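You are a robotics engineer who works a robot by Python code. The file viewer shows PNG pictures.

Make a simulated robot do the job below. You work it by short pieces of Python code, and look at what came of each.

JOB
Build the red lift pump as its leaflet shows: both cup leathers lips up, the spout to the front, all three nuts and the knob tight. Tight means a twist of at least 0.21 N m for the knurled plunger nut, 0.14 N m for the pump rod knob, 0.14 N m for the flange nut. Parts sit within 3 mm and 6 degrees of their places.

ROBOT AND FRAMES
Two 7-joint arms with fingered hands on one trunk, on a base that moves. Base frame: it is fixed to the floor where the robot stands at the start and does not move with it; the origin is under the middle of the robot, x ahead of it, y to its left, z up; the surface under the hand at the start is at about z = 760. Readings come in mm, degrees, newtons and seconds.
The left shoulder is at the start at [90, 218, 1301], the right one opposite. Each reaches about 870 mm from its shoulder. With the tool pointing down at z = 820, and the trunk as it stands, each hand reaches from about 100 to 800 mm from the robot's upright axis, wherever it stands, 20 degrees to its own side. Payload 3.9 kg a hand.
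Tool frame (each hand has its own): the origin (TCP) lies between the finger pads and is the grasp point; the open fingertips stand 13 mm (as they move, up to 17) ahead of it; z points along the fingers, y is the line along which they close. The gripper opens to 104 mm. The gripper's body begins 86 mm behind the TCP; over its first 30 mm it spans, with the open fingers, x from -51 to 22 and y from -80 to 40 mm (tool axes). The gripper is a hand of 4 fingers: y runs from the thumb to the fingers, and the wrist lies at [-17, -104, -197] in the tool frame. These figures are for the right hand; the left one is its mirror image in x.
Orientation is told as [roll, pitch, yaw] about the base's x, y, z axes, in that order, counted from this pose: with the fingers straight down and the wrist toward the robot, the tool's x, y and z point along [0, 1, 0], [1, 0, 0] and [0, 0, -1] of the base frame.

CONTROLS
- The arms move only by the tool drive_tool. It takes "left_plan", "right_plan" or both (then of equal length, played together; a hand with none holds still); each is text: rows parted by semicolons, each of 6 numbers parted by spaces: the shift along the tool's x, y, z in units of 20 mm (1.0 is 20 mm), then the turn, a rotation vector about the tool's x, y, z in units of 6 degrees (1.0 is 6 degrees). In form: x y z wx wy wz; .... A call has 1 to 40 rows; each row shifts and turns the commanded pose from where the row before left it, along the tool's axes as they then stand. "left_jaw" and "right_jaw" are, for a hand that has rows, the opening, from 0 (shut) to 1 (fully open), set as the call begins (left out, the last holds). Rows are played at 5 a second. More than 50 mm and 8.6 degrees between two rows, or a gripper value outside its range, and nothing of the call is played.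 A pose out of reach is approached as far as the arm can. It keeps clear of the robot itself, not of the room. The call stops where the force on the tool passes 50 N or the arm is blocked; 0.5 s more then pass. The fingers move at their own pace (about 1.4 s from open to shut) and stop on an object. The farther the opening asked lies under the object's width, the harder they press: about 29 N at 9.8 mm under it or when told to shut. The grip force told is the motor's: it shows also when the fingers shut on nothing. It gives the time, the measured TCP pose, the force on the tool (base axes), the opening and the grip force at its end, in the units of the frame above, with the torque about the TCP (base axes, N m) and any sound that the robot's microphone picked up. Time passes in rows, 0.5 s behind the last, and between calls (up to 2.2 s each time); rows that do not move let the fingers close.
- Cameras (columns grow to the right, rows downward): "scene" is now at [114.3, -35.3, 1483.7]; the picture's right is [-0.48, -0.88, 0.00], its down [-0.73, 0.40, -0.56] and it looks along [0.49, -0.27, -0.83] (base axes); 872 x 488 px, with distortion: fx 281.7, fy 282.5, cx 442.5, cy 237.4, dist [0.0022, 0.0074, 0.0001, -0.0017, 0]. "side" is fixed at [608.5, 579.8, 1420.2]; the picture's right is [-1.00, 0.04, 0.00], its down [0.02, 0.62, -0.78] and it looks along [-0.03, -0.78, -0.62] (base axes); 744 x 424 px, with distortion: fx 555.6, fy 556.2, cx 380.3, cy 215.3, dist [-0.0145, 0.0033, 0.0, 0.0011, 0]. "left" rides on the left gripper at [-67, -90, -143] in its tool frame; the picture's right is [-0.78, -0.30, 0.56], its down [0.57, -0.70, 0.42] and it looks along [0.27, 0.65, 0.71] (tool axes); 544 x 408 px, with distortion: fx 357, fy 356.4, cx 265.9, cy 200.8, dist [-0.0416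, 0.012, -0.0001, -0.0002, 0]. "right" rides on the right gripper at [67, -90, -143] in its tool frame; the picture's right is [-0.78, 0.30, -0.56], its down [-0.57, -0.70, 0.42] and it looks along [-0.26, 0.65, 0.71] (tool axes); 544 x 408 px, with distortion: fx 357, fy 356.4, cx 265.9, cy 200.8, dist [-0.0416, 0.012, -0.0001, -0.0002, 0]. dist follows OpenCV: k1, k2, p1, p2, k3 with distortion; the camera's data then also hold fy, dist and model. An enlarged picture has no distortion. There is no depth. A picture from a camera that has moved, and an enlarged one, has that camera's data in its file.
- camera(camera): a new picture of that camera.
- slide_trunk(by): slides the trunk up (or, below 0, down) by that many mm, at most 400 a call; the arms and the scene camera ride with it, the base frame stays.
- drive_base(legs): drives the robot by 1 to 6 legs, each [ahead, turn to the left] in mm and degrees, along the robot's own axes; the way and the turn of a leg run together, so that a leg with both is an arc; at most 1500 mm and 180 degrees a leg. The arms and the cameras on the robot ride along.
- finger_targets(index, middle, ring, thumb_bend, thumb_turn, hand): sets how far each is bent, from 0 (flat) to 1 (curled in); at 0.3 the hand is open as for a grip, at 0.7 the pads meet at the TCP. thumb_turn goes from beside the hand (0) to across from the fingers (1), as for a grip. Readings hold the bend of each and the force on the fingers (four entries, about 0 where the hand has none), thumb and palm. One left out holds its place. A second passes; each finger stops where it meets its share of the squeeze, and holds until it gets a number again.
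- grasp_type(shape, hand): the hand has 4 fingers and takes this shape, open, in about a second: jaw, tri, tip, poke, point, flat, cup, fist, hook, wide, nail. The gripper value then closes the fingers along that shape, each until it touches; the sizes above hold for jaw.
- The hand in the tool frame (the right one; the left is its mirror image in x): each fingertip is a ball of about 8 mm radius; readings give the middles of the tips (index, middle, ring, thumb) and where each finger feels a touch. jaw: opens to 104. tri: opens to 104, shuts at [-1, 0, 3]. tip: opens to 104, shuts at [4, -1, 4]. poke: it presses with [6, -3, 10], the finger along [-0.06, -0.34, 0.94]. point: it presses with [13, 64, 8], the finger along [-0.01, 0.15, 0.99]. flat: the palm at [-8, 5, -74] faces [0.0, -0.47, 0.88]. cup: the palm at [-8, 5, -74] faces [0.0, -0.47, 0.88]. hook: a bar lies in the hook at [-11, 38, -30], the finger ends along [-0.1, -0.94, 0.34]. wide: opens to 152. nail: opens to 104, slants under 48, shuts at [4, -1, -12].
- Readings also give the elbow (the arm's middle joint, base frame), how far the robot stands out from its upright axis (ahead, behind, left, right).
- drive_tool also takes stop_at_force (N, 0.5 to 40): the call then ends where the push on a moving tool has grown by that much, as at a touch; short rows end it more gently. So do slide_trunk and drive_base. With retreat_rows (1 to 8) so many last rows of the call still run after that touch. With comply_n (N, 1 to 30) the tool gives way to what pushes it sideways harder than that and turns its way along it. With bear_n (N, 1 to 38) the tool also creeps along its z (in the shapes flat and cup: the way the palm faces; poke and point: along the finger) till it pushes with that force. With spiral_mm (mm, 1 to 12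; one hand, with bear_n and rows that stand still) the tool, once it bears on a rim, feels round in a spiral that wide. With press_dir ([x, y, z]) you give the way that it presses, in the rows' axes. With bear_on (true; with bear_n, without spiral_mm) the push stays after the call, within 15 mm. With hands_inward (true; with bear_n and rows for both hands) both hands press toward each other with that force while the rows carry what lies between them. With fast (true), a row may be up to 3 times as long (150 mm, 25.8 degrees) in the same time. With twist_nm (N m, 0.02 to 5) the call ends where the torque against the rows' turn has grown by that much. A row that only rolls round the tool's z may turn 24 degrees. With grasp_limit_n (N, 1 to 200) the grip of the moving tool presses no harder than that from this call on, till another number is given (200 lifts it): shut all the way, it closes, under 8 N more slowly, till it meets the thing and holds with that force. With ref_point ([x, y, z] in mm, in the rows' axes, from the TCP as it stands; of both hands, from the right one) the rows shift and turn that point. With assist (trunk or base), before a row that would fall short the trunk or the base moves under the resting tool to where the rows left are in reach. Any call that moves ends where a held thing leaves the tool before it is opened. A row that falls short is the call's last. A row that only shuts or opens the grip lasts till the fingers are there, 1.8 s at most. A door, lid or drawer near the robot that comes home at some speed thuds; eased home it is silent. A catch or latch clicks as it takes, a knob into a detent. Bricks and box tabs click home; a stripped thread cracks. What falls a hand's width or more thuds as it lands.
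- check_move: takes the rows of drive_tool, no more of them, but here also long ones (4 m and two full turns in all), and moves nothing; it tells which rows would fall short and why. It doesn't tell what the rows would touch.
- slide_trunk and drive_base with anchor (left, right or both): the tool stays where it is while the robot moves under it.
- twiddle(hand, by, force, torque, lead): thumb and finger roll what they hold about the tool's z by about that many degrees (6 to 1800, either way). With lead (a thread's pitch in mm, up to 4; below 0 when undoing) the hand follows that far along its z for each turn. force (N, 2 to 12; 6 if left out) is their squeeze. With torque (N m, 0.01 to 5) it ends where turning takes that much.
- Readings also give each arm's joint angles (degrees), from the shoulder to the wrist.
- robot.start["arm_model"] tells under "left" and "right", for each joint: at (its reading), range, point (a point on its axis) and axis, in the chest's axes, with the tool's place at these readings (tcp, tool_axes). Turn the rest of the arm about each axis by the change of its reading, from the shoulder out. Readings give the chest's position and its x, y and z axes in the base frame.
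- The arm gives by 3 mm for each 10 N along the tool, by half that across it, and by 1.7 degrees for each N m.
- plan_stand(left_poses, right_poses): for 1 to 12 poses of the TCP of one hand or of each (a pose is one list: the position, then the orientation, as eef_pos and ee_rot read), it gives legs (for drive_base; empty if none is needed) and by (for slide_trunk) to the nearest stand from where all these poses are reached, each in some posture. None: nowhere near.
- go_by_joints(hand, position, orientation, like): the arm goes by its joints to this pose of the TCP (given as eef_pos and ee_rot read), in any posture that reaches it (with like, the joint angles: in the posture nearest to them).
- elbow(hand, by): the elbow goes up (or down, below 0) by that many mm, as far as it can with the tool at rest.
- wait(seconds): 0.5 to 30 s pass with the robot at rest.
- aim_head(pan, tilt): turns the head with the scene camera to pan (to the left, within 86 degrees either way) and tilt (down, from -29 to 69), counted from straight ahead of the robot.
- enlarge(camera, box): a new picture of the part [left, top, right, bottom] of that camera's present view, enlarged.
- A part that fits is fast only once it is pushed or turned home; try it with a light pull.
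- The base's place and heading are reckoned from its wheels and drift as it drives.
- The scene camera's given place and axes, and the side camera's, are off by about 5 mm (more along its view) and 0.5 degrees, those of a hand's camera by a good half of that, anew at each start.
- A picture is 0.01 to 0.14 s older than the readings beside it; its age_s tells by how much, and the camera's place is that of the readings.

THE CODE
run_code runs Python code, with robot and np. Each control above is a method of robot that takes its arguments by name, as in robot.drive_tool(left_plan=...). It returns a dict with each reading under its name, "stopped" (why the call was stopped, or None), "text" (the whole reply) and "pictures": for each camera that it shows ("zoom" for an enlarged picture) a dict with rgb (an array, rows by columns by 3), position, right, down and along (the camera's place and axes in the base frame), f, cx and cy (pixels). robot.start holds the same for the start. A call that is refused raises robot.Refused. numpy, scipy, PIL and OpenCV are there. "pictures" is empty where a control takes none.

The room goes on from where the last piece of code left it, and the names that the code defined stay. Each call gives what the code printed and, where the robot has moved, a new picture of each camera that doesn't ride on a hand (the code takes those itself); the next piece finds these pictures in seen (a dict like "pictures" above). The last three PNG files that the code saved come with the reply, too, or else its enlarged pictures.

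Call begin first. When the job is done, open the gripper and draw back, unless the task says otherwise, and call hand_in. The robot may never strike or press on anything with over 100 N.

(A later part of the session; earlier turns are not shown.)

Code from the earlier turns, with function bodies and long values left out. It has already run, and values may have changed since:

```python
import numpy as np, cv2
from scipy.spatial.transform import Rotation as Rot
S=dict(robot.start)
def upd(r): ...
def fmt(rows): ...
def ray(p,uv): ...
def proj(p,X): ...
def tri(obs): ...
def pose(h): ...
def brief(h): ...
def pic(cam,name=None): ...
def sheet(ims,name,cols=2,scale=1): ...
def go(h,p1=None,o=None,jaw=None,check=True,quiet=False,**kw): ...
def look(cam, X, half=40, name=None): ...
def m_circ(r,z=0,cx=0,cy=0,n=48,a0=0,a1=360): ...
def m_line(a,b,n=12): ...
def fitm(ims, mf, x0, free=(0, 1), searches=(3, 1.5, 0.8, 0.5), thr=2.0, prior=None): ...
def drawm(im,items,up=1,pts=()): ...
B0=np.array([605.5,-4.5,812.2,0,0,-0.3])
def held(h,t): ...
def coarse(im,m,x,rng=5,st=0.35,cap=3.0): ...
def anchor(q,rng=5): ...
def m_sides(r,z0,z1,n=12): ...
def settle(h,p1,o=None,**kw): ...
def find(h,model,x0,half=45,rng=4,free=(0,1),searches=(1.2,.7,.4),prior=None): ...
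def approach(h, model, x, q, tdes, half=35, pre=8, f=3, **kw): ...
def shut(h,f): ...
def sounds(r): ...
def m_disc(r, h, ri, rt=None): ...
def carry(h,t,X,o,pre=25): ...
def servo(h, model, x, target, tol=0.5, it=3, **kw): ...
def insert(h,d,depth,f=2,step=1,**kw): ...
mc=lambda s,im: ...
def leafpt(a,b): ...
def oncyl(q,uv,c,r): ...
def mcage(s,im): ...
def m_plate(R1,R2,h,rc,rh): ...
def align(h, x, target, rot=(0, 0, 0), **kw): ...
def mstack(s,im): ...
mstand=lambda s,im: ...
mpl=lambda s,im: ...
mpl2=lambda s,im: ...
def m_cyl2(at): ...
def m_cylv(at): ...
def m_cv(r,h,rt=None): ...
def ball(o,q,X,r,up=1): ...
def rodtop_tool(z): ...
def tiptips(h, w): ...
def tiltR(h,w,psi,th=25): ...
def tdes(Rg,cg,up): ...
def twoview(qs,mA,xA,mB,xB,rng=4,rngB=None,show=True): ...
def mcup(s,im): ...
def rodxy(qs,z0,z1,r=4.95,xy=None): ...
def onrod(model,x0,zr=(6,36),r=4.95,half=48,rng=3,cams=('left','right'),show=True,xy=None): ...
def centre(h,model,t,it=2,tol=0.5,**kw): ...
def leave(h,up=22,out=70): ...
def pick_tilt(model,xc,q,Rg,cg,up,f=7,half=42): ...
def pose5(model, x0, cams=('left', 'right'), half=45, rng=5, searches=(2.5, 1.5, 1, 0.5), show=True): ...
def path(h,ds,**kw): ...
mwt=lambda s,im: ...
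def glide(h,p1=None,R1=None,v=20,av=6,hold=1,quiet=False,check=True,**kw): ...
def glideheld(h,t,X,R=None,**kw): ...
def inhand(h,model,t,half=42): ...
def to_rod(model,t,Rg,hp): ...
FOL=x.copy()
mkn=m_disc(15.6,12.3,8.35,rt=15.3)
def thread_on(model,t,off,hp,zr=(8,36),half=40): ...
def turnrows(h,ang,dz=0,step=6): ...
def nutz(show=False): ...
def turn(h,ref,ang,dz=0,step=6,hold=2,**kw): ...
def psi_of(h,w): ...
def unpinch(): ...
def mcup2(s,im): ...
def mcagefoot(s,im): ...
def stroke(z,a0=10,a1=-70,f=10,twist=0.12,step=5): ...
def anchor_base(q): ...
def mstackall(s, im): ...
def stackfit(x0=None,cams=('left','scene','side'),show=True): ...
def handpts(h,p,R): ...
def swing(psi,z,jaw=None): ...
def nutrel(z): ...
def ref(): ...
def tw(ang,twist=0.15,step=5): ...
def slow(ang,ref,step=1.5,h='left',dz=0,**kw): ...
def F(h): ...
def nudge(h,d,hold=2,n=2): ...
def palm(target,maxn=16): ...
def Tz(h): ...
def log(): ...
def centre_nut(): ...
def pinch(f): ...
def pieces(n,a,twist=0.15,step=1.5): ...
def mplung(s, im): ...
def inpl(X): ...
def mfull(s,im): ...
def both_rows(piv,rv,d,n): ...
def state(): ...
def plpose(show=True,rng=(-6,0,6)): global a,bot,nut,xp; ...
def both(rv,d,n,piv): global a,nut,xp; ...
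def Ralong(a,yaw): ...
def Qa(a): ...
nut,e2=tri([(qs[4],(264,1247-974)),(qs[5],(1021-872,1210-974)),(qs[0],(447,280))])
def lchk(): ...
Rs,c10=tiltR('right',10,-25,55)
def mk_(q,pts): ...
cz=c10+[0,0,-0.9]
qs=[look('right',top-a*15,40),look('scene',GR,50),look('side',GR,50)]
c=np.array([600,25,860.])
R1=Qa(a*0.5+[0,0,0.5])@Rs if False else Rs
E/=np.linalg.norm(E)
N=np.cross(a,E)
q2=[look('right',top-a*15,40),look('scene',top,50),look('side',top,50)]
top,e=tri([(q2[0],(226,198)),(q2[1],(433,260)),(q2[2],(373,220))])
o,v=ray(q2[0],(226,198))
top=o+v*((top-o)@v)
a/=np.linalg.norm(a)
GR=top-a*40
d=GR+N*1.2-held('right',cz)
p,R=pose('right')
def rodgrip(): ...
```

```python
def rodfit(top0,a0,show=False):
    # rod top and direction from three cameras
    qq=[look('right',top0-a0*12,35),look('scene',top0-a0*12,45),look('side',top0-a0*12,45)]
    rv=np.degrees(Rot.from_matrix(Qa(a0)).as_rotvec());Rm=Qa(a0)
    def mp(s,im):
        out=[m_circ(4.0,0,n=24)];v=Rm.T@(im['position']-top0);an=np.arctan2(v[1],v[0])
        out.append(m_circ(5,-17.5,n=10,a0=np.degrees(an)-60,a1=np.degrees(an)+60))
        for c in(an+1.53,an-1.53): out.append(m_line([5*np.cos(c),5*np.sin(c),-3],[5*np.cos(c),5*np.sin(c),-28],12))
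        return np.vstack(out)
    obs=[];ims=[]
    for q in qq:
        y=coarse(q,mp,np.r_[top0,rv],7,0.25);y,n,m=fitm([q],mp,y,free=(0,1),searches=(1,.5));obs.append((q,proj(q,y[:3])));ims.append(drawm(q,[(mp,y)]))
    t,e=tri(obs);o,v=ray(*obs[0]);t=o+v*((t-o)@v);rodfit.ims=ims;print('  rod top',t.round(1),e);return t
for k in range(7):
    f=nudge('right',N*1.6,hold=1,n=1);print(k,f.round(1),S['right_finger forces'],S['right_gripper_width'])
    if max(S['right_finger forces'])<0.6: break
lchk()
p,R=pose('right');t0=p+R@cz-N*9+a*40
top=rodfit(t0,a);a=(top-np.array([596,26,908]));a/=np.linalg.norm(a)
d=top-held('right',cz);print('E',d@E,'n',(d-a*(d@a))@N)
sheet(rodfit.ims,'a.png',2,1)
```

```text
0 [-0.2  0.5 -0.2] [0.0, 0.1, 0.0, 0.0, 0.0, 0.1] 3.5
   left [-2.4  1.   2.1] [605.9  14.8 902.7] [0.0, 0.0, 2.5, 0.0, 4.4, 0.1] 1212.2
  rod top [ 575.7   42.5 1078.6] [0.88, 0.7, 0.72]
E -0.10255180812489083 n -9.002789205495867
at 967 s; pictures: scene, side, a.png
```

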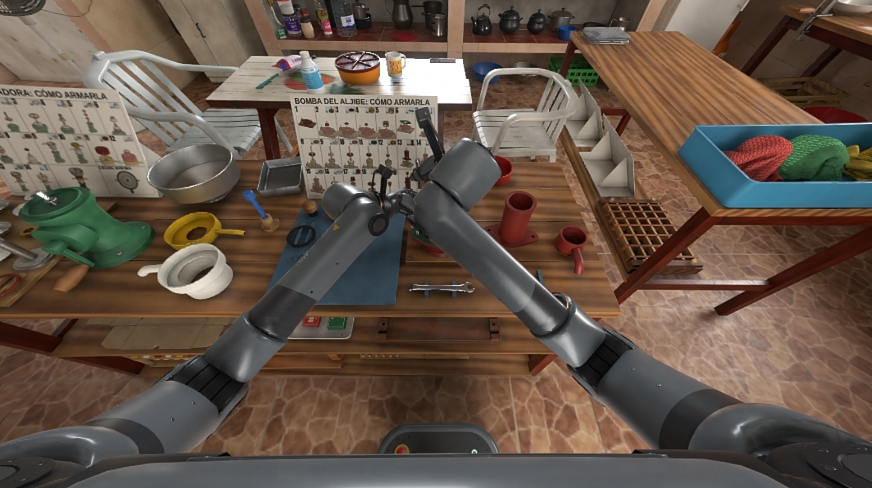

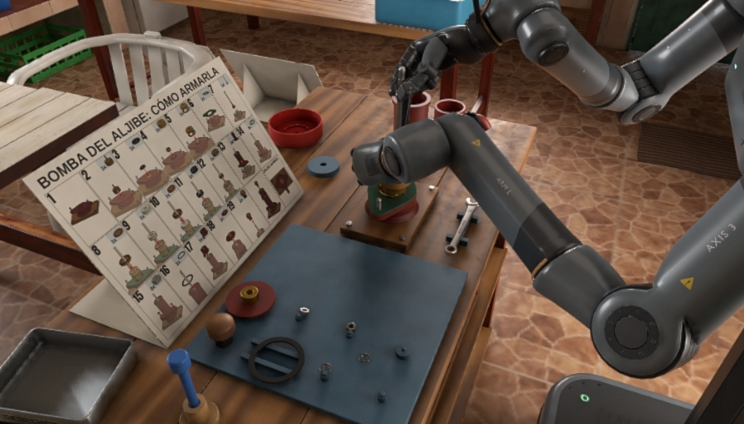

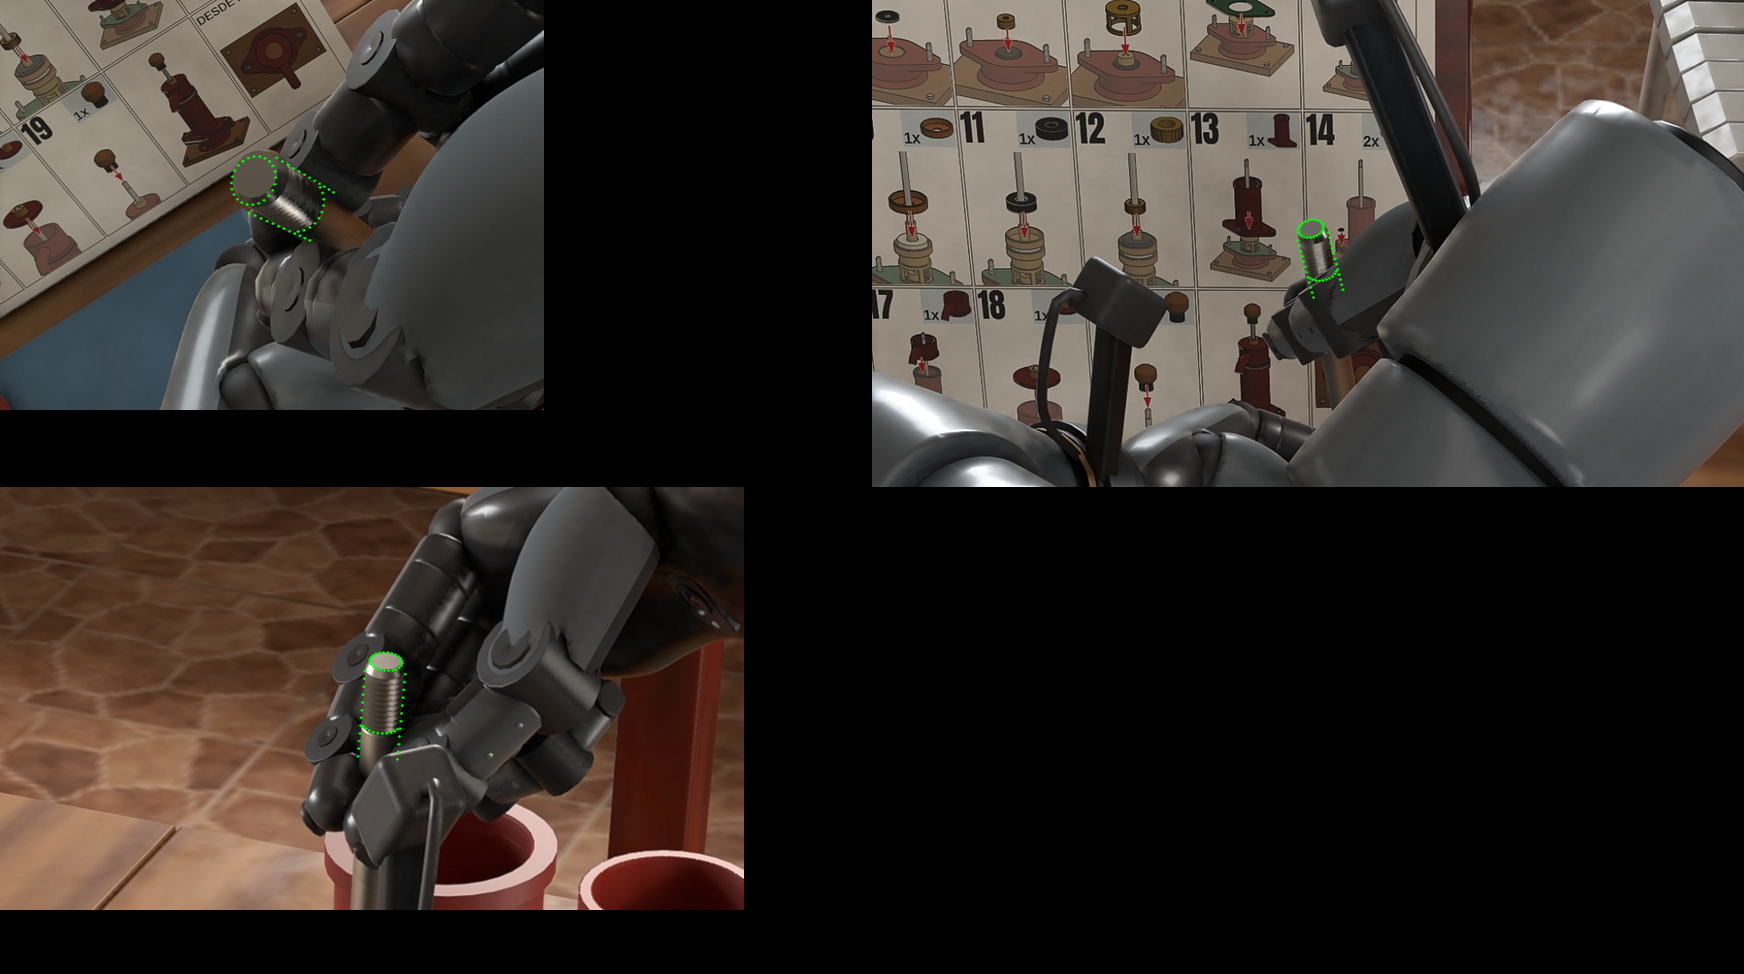

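```python
def rodoff():
    global top,a,E,N
    top=rodfit(top,a);a=(top-np.array([596,26,908]));a/=np.linalg.norm(a)
    p,R=pose('right');E=R@np.array([0.3,0.95,0.03]);E-=a*(E@a);E/=np.linalg.norm(E);N=np.cross(a,E)
    d=top-(p+R@c10);print('  E %.1f n %.1f depth %.0f'%(d@E,d@N,d@a));return d@E,d@N
go('right',jaw=0.21,check=False,hold=1,quiet=True)
for k in range(4):
    de,dn_=rodoff()
    if abs(de)<1.0 and abs(dn_)<0.8: break
    nudge('right',0.9*(de*E+dn_*N),hold=1,n=int(max(2,abs(dn_)/2.5)))
lchk()
if abs(de)<1.5 and abs(dn_)<1.2:
    r=go('right',jaw=0.0,check=False,grasp_limit_n=5,hold=1);rodoff()
sheet(rodgrip()+rodfit.ims[:1],'a.png',2,1)
```

```text
rod top [ 579.8   47.  1078.5] [1.24, 0.57, 0.99]
  E 1.4 n -5.2 depth 40
  rod top [ 580.5   45.3 1078.3] [1.19, 0.3, 1.16]
  E 2.3 n -2.3 depth 39
  rod top [ 580.8   45.1 1079. ] [1.5, 0.28, 1.25]
  E 0.6 n 0.2 depth 39
   left [-1.3  0.9  2.3] [606.1  14.2 902.9] [0.1, 6.5, 1.9, 0.0, 8.8, 0.1] 1212.2
right p [ 580.3   36.6 1039. ] rpy [ 51.4  15.3 -39.6] F [-0.4  0.9  1. ] T [-0.03  0.02  0.05] w 5.5 gf 5.3 ff [4.0, 0.1, 0.1, 0.0, 4.2, 0.0] stop: None
  rod top [ 581.1   45.7 1078.9] [1.49, 0.28, 1.27]
  E 0.8 n 0.8 depth 39
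  sep 23.4 [4.0, 0.1, 0.1, 0.0, 4.2, 0.0] ['right_touch: [[5.3, 4.0, 3.5], -, -, [3.2, -7.7, 3.8]]'] [[7.2, 9.9, 3.7], [0.3, -12.4, 2.8]]
at 972 s; pictures: scene, side, a.png
```

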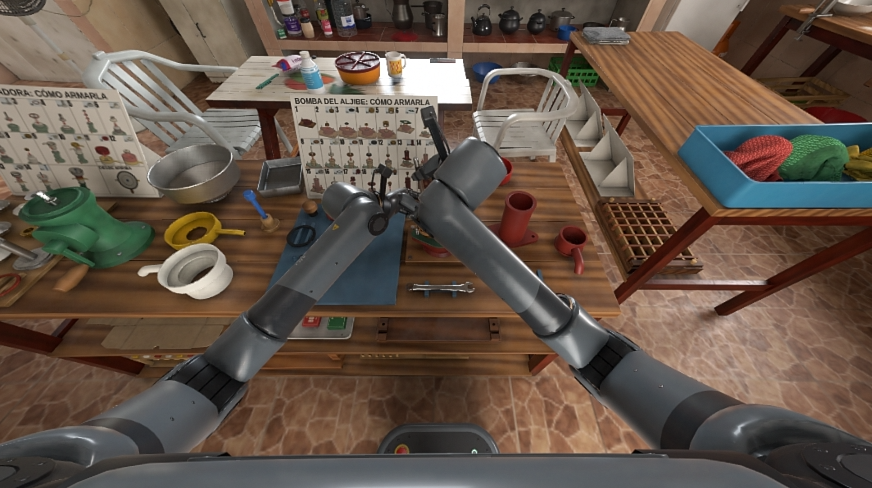

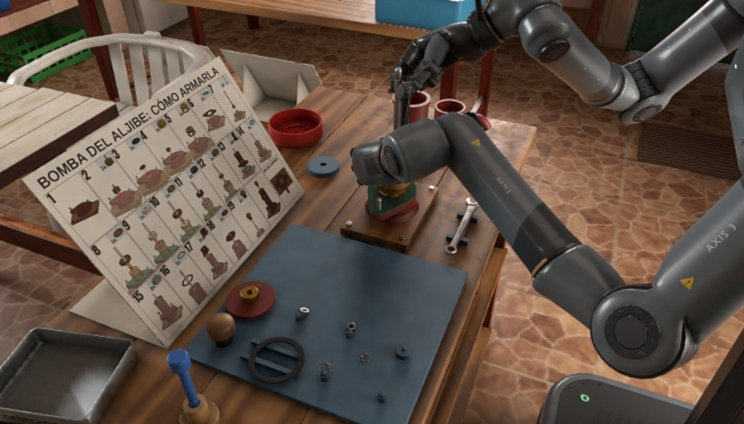

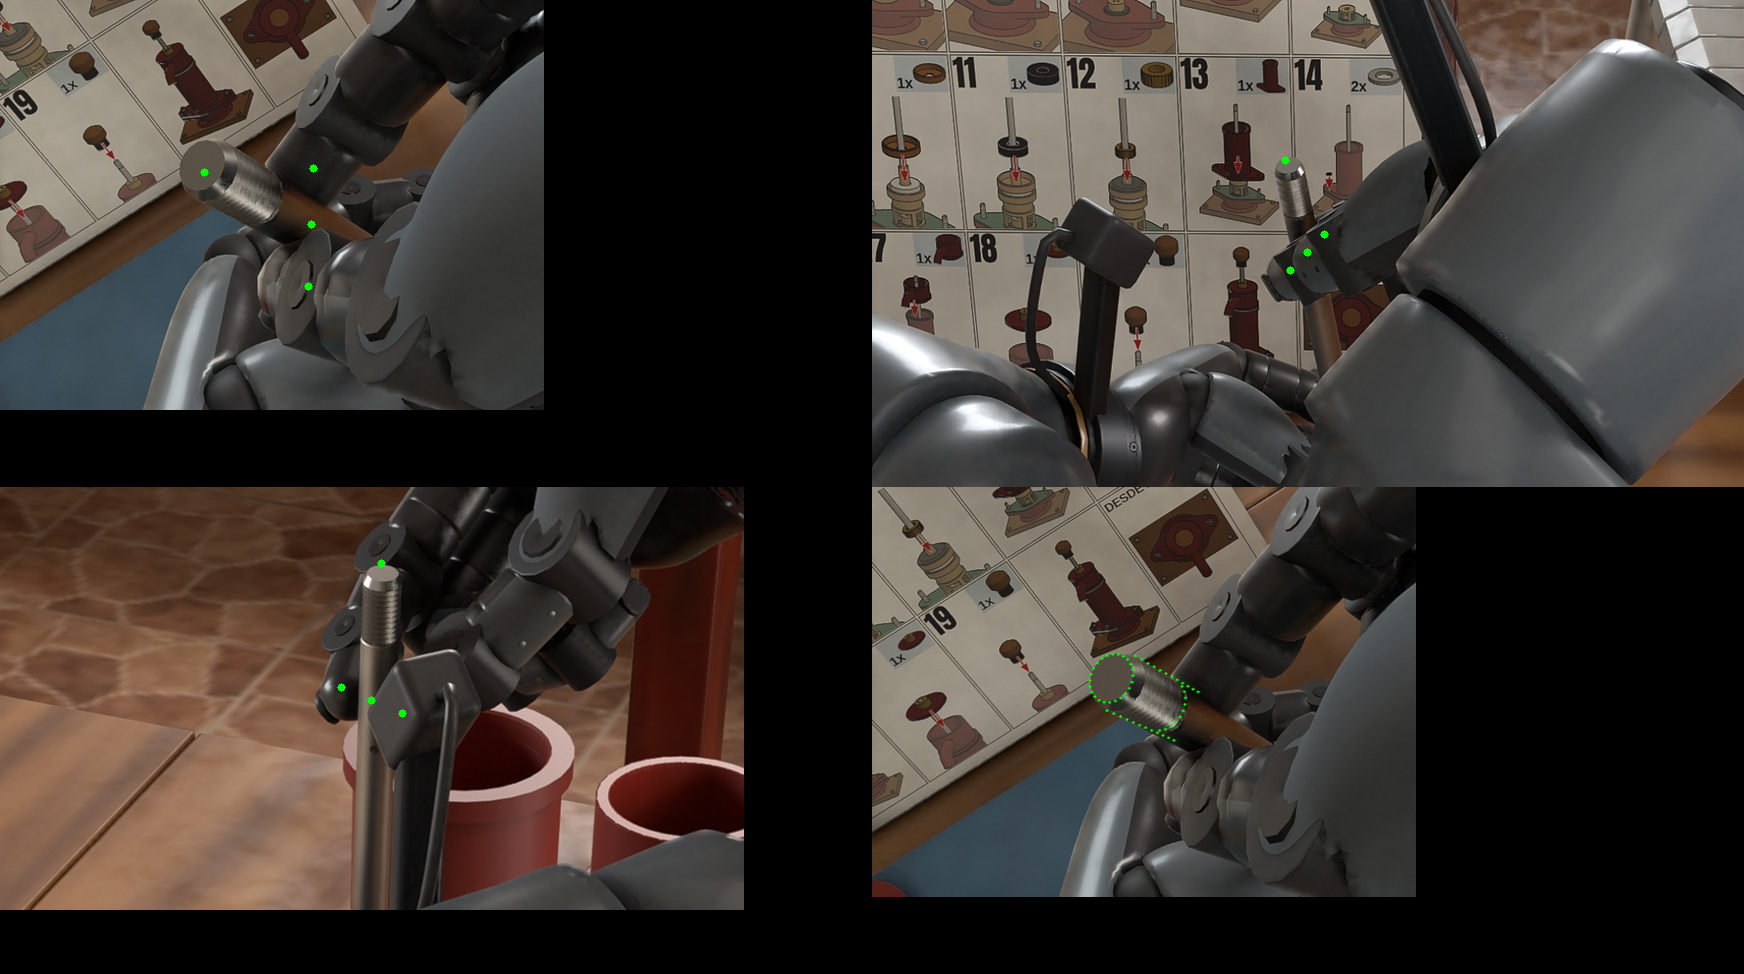

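```python
def sep(h='right'):
    ft=np.array(S[h+'_fingertips'])[[0,3]];return round(np.linalg.norm(ft[0]-ft[1]),1)
Rl=pose('left')[1];Rr_=pose('right')[1]
r=upd(robot.drive_tool(right_plan=fmt([np.zeros(6)]*2),right_jaw=0.0,grasp_limit_n=14));print(sep(),S['right_finger forces'],S['right_touch'])
r=upd(robot.drive_tool(left_plan=fmt([np.zeros(6)]*2),left_jaw=0.68));print(r['stopped'],sep());lchk()
w=np.array([.5,1,1,1,1,1,.5]);w/=w.sum()
dR=np.array([9,-14,2.]);dL=np.array([-3,28,3.])
r=upd(robot.drive_tool(right_plan=fmt([np.r_[Rr_.T@dR*k/20,0,0,0] for k in w]),left_plan=fmt([np.r_[Rl.T@dL*k/20,0,0,0] for k in w])));print(r['stopped'],sep(),S['right_touch']);brief('right');lchk()
top=held('right',c10)+[0,0,39];a=np.array([0,0.02,1.]);top=rodfit(top,a)
c=np.array([598,22,870.])
q2=[look('scene',c,55),look('side',c-[0,0,25],45),look('left',c+[0,0,20],55)]
sheet([q['rgb'] for q in q2]+rodfit.ims[:1],'a.png',2,1)
```

```text
18.9 [12.3, 0.0, 0.0, 0.0, 12.3, 0.0] [[4.8, 1.8, 2.8], None, None, [1.0, -6.0, 3.5]]
None 14.6
   left [-0.3  1.5  0.1] [605.8  14.6 903.2] [0.0, 0.1, 0.9, 0.1, 0.1, 0.0] 1211.9
None 14.6 [[5.8, 2.0, 2.3], None, None, [-0.7, -4.5, 2.1]]
right p [ 591.7   20.5 1041.2] rpy [ 51.5  15.5 -39.6] F [-0.5 -0.9  2.7] T [0.06 0.04 0.03] w 3.6 gf 13.4 ff [11.6, 0.1, 0.1, 0.1, 12.4, 0.0] stop: None
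   left [-0.2 -0.4  0.3] [601.8  42.3 903.5] [0.1, 0.1, 0.0, 0.1, 0.0, 0.0] 1211.9
  rod top [ 592.4   26.1 1080.6] [1.26, 0.22, 1.07]
at 976 s; pictures: scene, side, a.png
```

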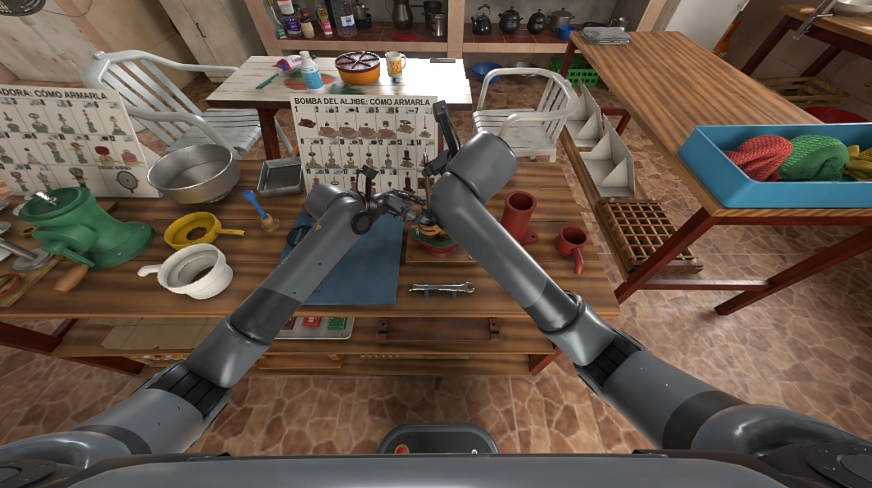

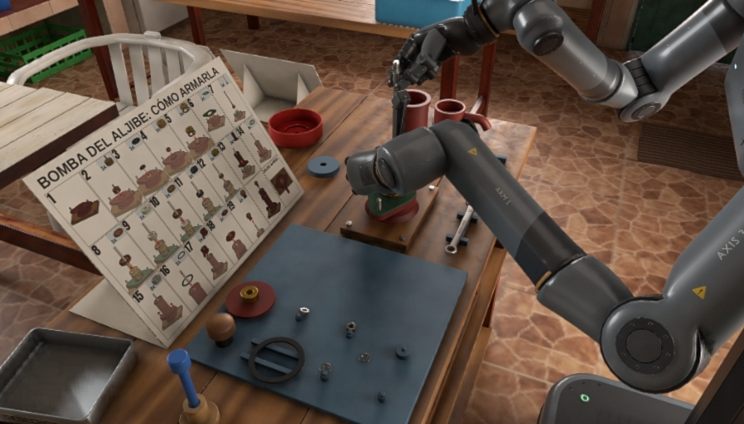

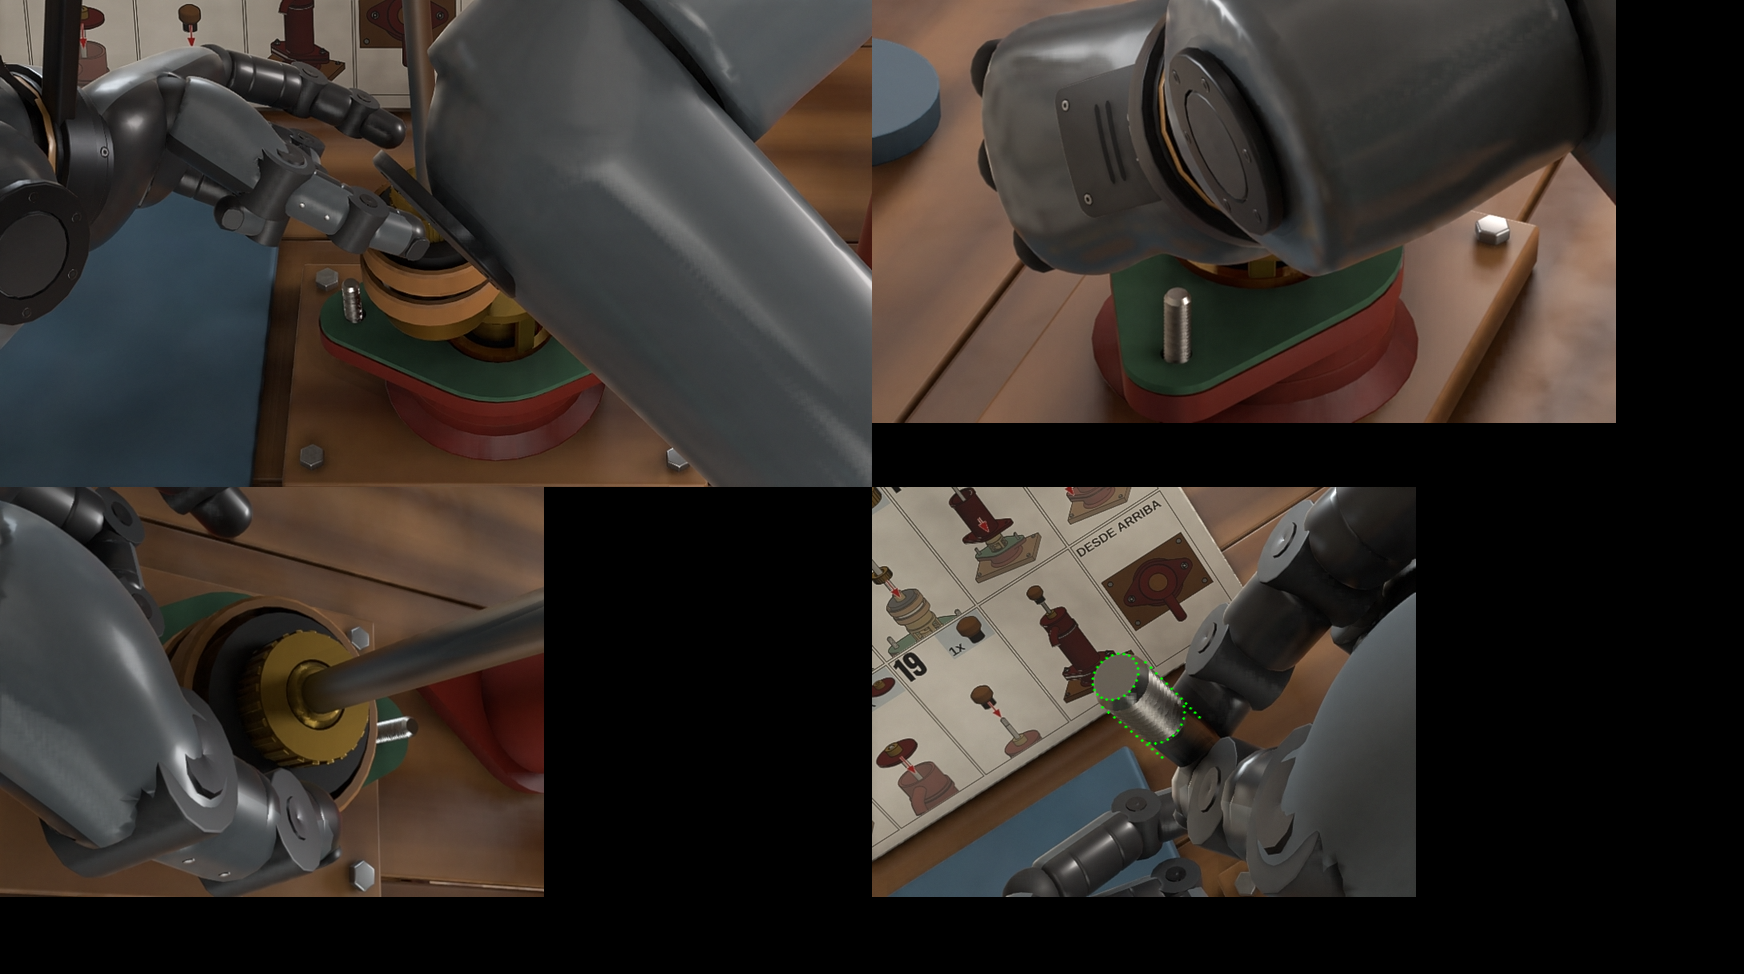

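```python
f=nudge('right',[0,0,11],n=4,hold=0);print(f,sep())
CG=np.array([604.0,-4.4])
p,R=pose('right');glide('right',p+np.r_[CG-top[:2],0],R,v=5,check=False,hold=2);print(sep(),S['right_touch'],F('right'))
top=np.r_[CG,1090];a=np.array([0,0.002,1.]);top=rodfit(top,a)
q=look('left',[604,-4,890],60);qa=q
mkn.at=np.r_[CG,921];xk,n,m=fitm([q],mplung,coarse(q,mplung,np.r_[CG,top[2]-168.4],12,0.5),searches=(1.5,.7));print(xk,n,m)
sheet([drawm(q,[(mplung,xk)]),look('scene',[604,-4,860],50)['rgb'],look('side',[604,-4,840],45)['rgb']]+rodfit.ims[:1],'a.png',2,1)
```

```text
[ 0.43  0.52 -7.4 ] 13.6
right p [ 602.9  -10.2 1050.1] rpy [ 51.3  15.5 -39.7] F [-0.5 -0.  -5. ] T [0.01 0.06 0.  ] w 2.0 gf 13.5 ff [11.0, 0.0, 0.0, 0.1, 11.1, 0.1] stop: None
13.9 [[5.4, 3.3, 2.9], None, None, [-1.0, -3.0, 1.1]] [-0.1   0.08 -5.95]
  rod top [ 602.1   -4.  1088.2] [1.18, 0.71, 0.79]
[606.58 -10.72 919.83   0.     0.     0.  ] 38 0.32
at 981 s; pictures: scene, side, a.png
```

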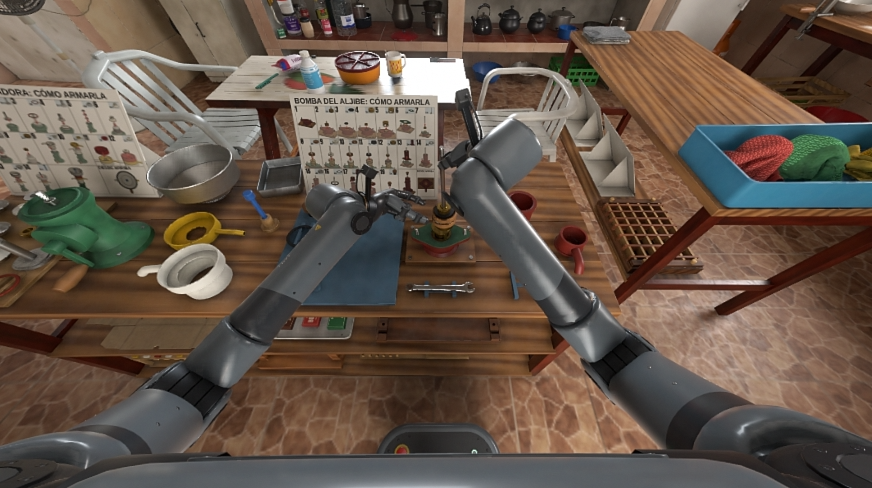

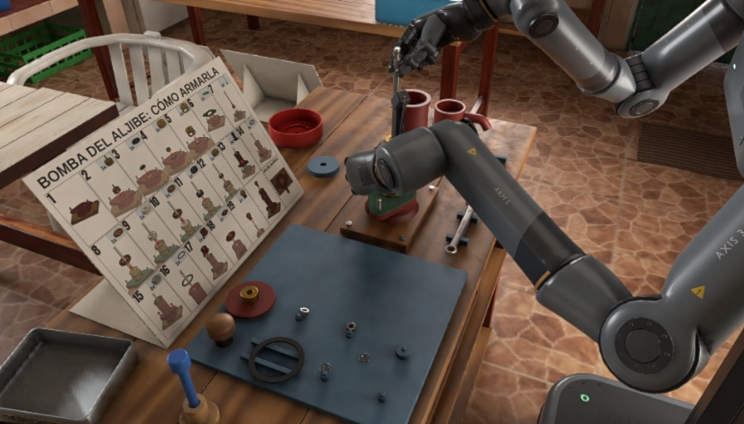

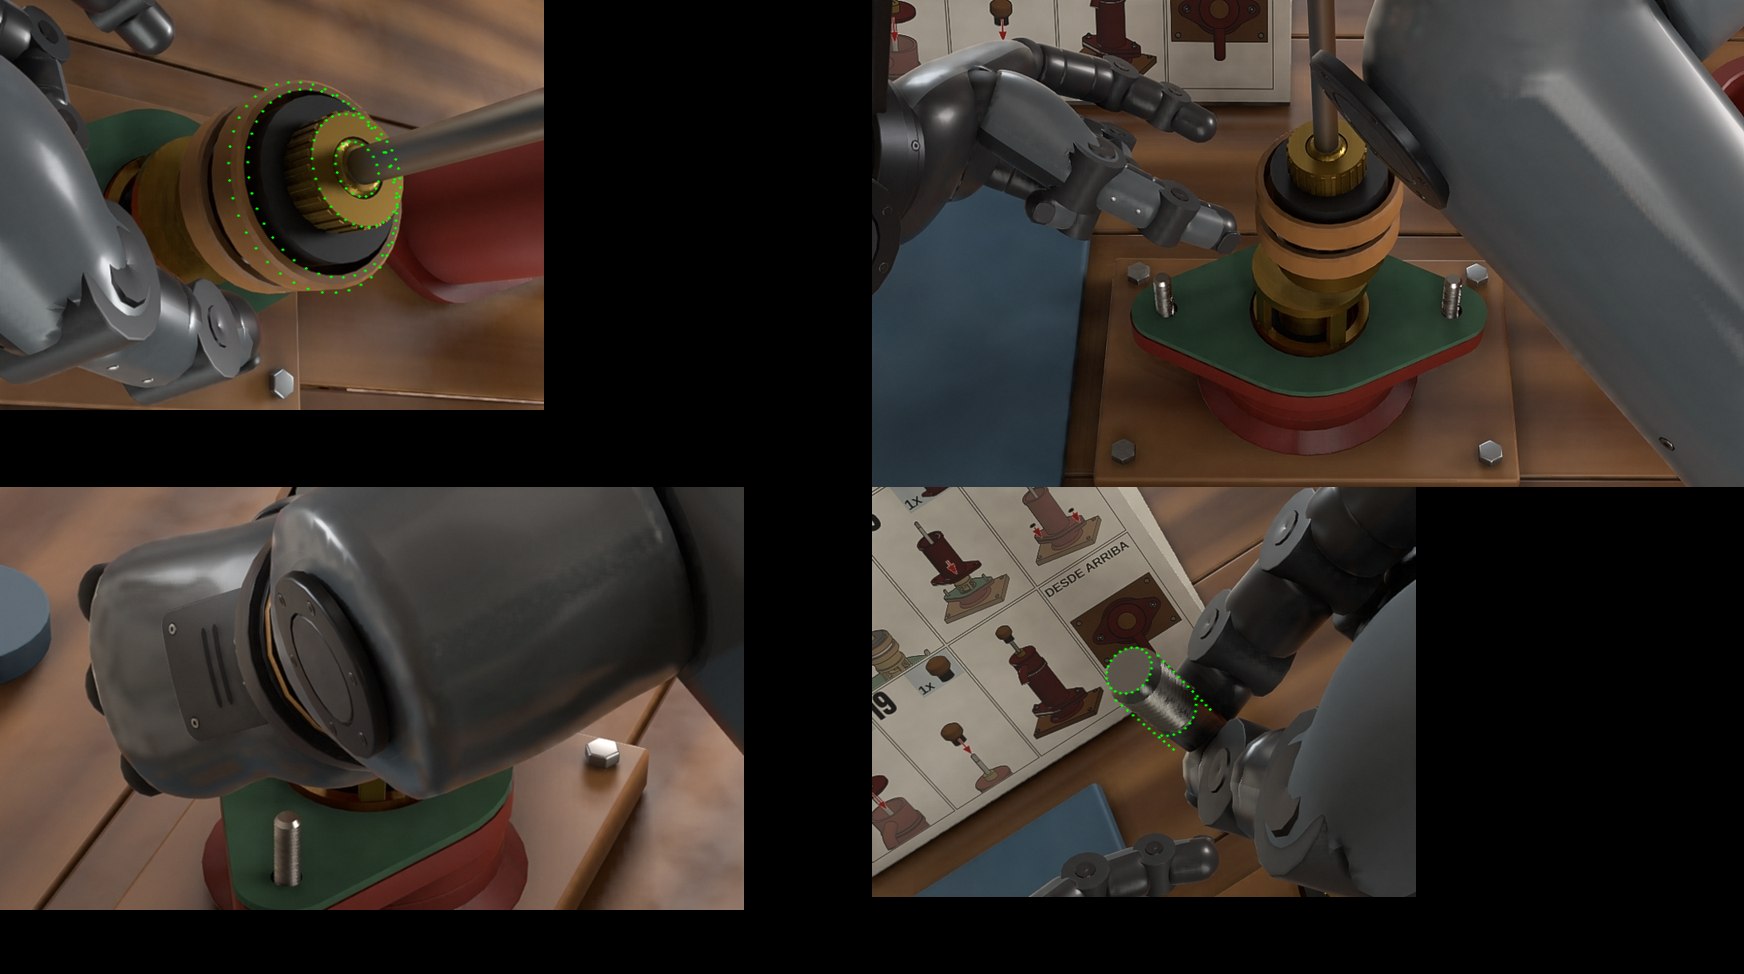

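```python
def mbody(s,im):
    # origin: middle of the plunger's underside
    v=im['position']-FOL[:3];an=np.degrees(np.arctan2(v[1],v[0]))
    return np.vstack([m_circ(26.7,49.7,n=40,a0=an-120,a1=an+120),m_circ(30.3,37.5,n=24,a0=an-70,a1=an+70),m_circ(30.3,18.3,n=24,a0=an-70,a1=an+70),m_circ(15.3,66.9,n=30),m_circ(23.8,0,n=20,a0=an-50,a1=an+50)])
def mcage(s,im):
    v=im['position']-FOL[:3];an=np.degrees(np.arctan2(v[1],v[0]))
    return np.vstack([m_circ(25.8,33.3,n=24,a0=an-80,a1=an+80),m_circ(25.8,29,n=20,a0=an-60,a1=an+60),m_circ(25.8,4,n=20,a0=an-60,a1=an+60)])
def foot(x0,cams=('left','scene'),free=(0,1,2)):
    ims=[];qq=[anchor(look(c,np.r_[B0[:2],862],66)) for c in cams];xs=[]
    for q in qq:
        y=coarse(q,mbody,x0,9,0.4);y,n,m=fitm([q],mbody,y,searches=(1.2,.6));xs.append(y);print('  ',y[:3].round(1),n,m,q['anch'])
    y,n,m=fitm(qq,mbody,np.mean(xs,0),free=free,searches=(2,1.2,.6));print('  foot',y.round(1),n,m)
    q=qq[cams.index('scene')];g=coarse(q,mcage,np.r_[B0[:2],812.2],4,0.3);g,n,m=fitm([q],mcage,g,searches=(1,.5));print('  cage',g[:3].round(1),n,m)
    foot.ims=[drawm(q,[(mbody,y),(mcage,g)]) for q in qq];return y,g
upd(robot.wait(seconds=1.5));print(sep(),F('right'))
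y,g=foot(np.r_[604,-5,852,0,0,0]);y,g=foot(y)
sheet(foot.ims,'a.png',2,1)
```

```text
14.9 [ 0.32 -0.02 -5.83]
   [604.7  -7.3 852. ] 54 0.23 (array([-3.3,  4.2,  0.1]), 30, 0.24)
   [607.1 -10.4 852. ] 61 0.19 (array([-1.2,  0.6,  1. ]), 132, 0.07)
  foot [606.7  -9.7 852.2   0.    0.    0. ] 64 0.28
  cage [606.1  -5.4 812.2] 22 0.29
   [604.4  -7.1 852.2] 57 0.21 (array([-3.7,  4.7,  0.8]), 32, 0.17)
   [607.  -10.4 852.2] 57 0.19 (array([-1.3,  0.6,  1.2]), 134, 0.06)
  foot [606.1  -9.1 852.7   0.    0.    0. ] 56 0.33
  cage [606.1  -5.4 812.2] 26 0.27
at 982 s; pictures: scene, side, a.png
```

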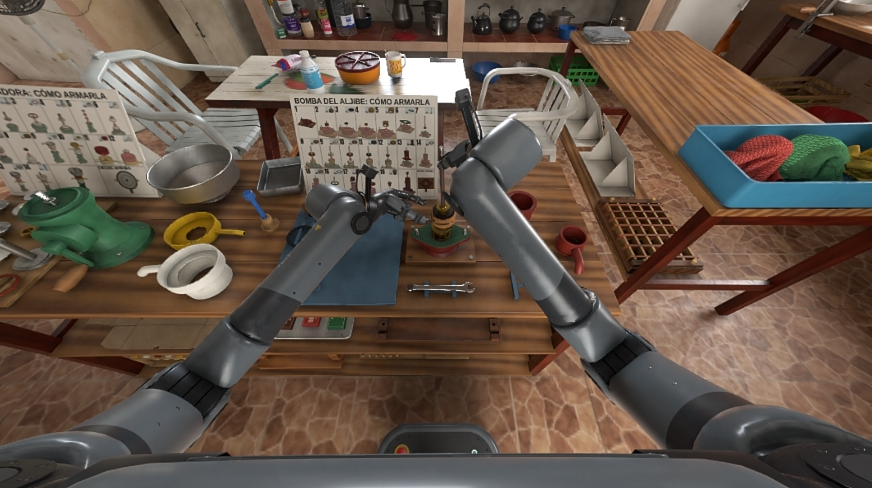

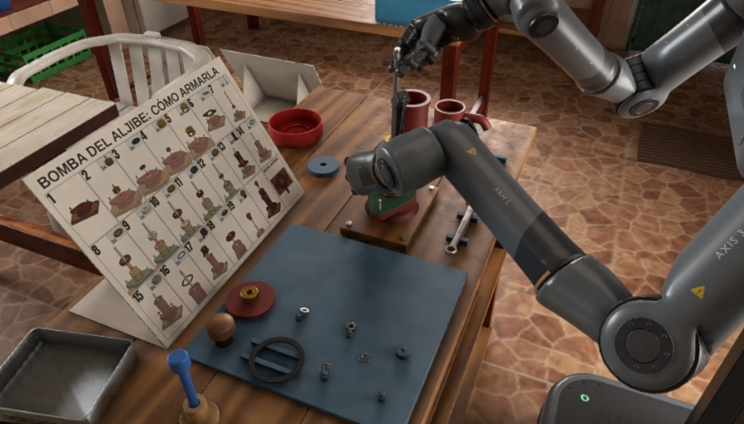

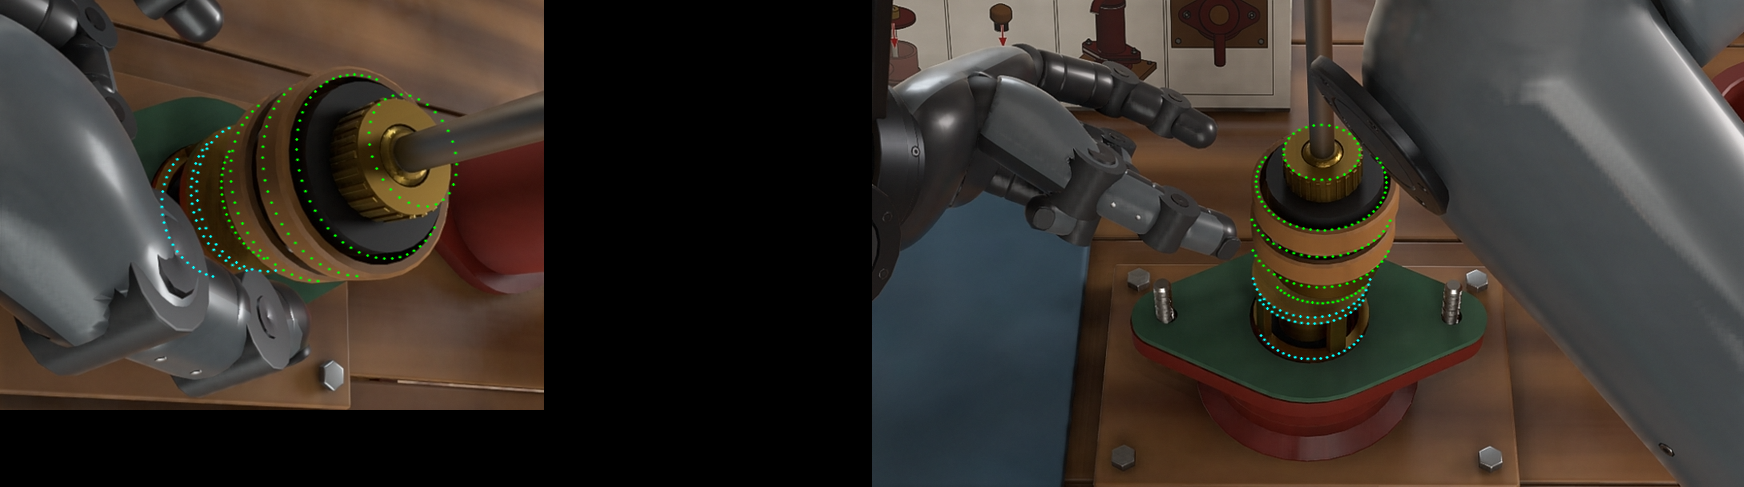

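```python
Rl=pose('left')[1];Rr_=pose('right')[1]
w=np.array([.3,.7,1,1,1,1,1,.7,.3]);w/=w.sum()
dR=np.array([-1.0,5.8,0.]);dL=np.array([5,60,-10.])
r=upd(robot.drive_tool(right_plan=fmt([np.r_[Rr_.T@dR*k/20,0,0,0] for k in w]+[np.zeros(6)]*2),left_plan=fmt([np.r_[Rl.T@dL*k/20,0,0,0] for k in w]+[np.zeros(6)]*2)));print(r['stopped'],sep(),S['right_touch'],F('right'))
top=rodfit(top+dR,a)
y,g=foot(np.r_[606,-5,top[2]-235.5,0,0,0],free=(0,1,2))
sheet(foot.ims,'a.png',2,1)
```

```text
None 13.7 [[6.2, 3.6, 3.0], None, None, [-0.7, -4.2, 1.7]] [ 0.1  -0.06 -5.99]
  rod top [ 602.2    0.5 1088.2] [0.98, 0.04, 0.96]
   [606.1  -4.2 852.7] 60 0.21 (array([-1.8, -0.9,  0.1]), 45, 0.15)
   [605.8  -2.3 852.7] 59 0.15 (array([-1.4,  0.7,  1.3]), 136, 0.07)
  foot [605.9  -2.8 853.9   0.    0.    0. ] 75 0.29
  cage [606.1  -5.4 812.2] 24 0.29
at 985 s; pictures: scene, side, a.png
```

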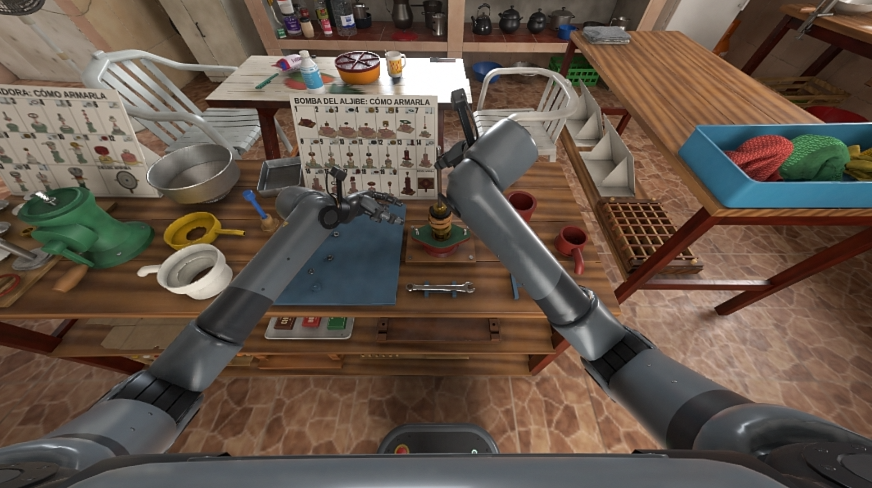

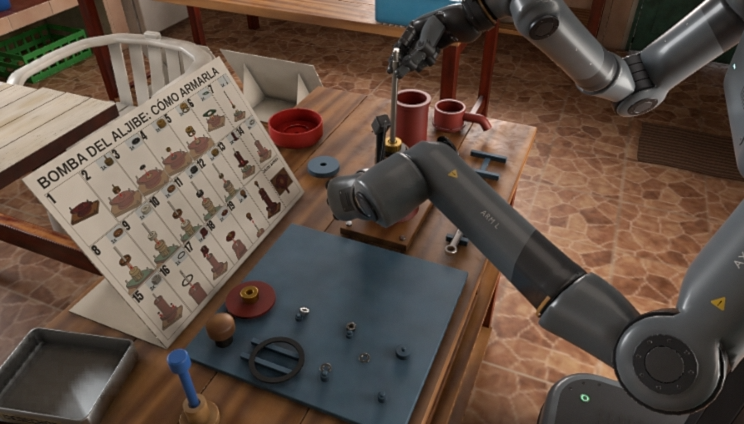

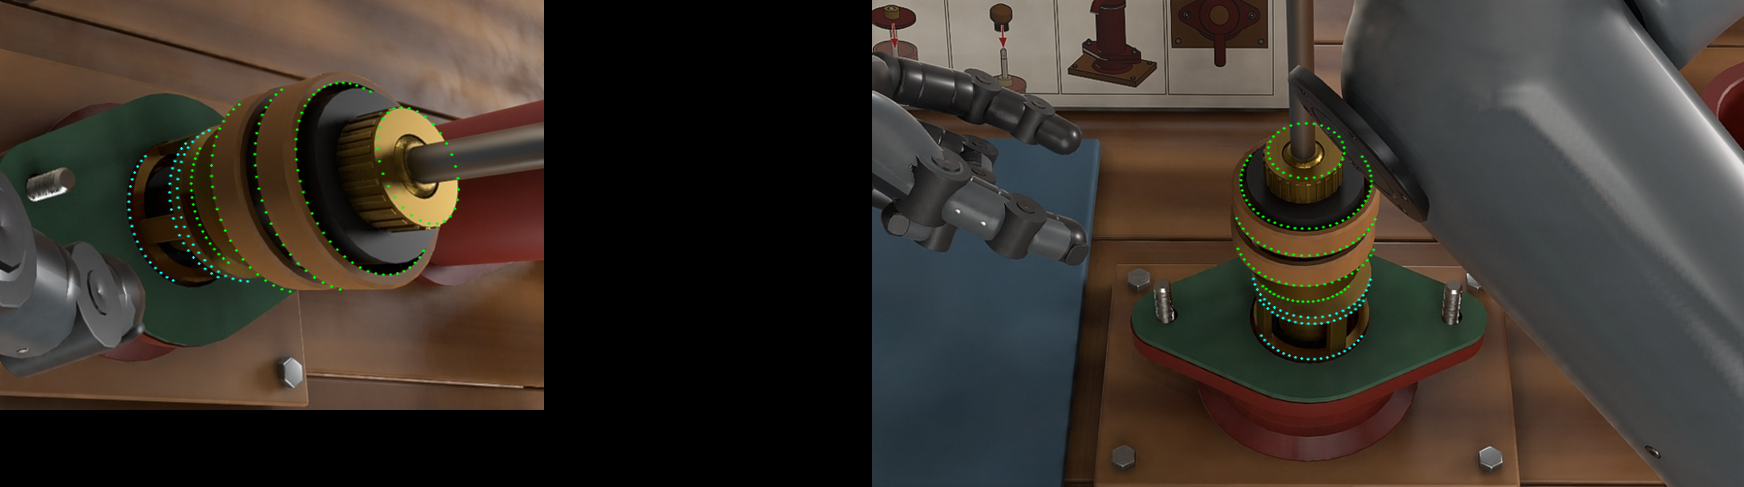

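```python
f=nudge('right',[-0.7,-1.9,0],n=3,hold=2)
z0=pose('right')[0][2]
for k in range(12):
    f=nudge('right',[0,0,-1.3],n=1,hold=2);print(k,round(pose('right')[0][2]-z0,1),f.round(1),sep())
    if f[2]>-1.0: break
top=rodfit(top+[-0.7,-1.9,-7],a)
y,g=foot(np.r_[606,-5,top[2]-235.5,0,0,0],free=(0,1,2))
sheet(foot.ims,'a.png',2,1)
```

```text
0 -1.2 [ 0.1 -0.1 -6.1] 13.7
1 -1.3 [ 0.2 -0.3 -6.1] 13.7
2 -1.9 [ 0.4 -0.2 -4.1] 13.7
3 -2.3 [-0.  -0.5 -1.8] 13.7
4 -2.8 [-0.4 -0.1  0.9] 14.8
  rod top [ 598.9   -1.1 1084.9] [0.67, 0.05, 0.63]
   [604.6  -2.9 849.4] 53 0.23 (array([-1.4,  1. , -0.8]), 55, 0.16)
   [605.   -1.5 849.4] 47 0.21 (array([-1.5,  0.6,  1.4]), 130, 0.06)
  foot [604.2  -1.6 850.6   0.    0.    0. ] 101 0.24
  cage [606.2  -5.5 812.2] 27 0.29
at 990 s; pictures: scene, side, a.png
```

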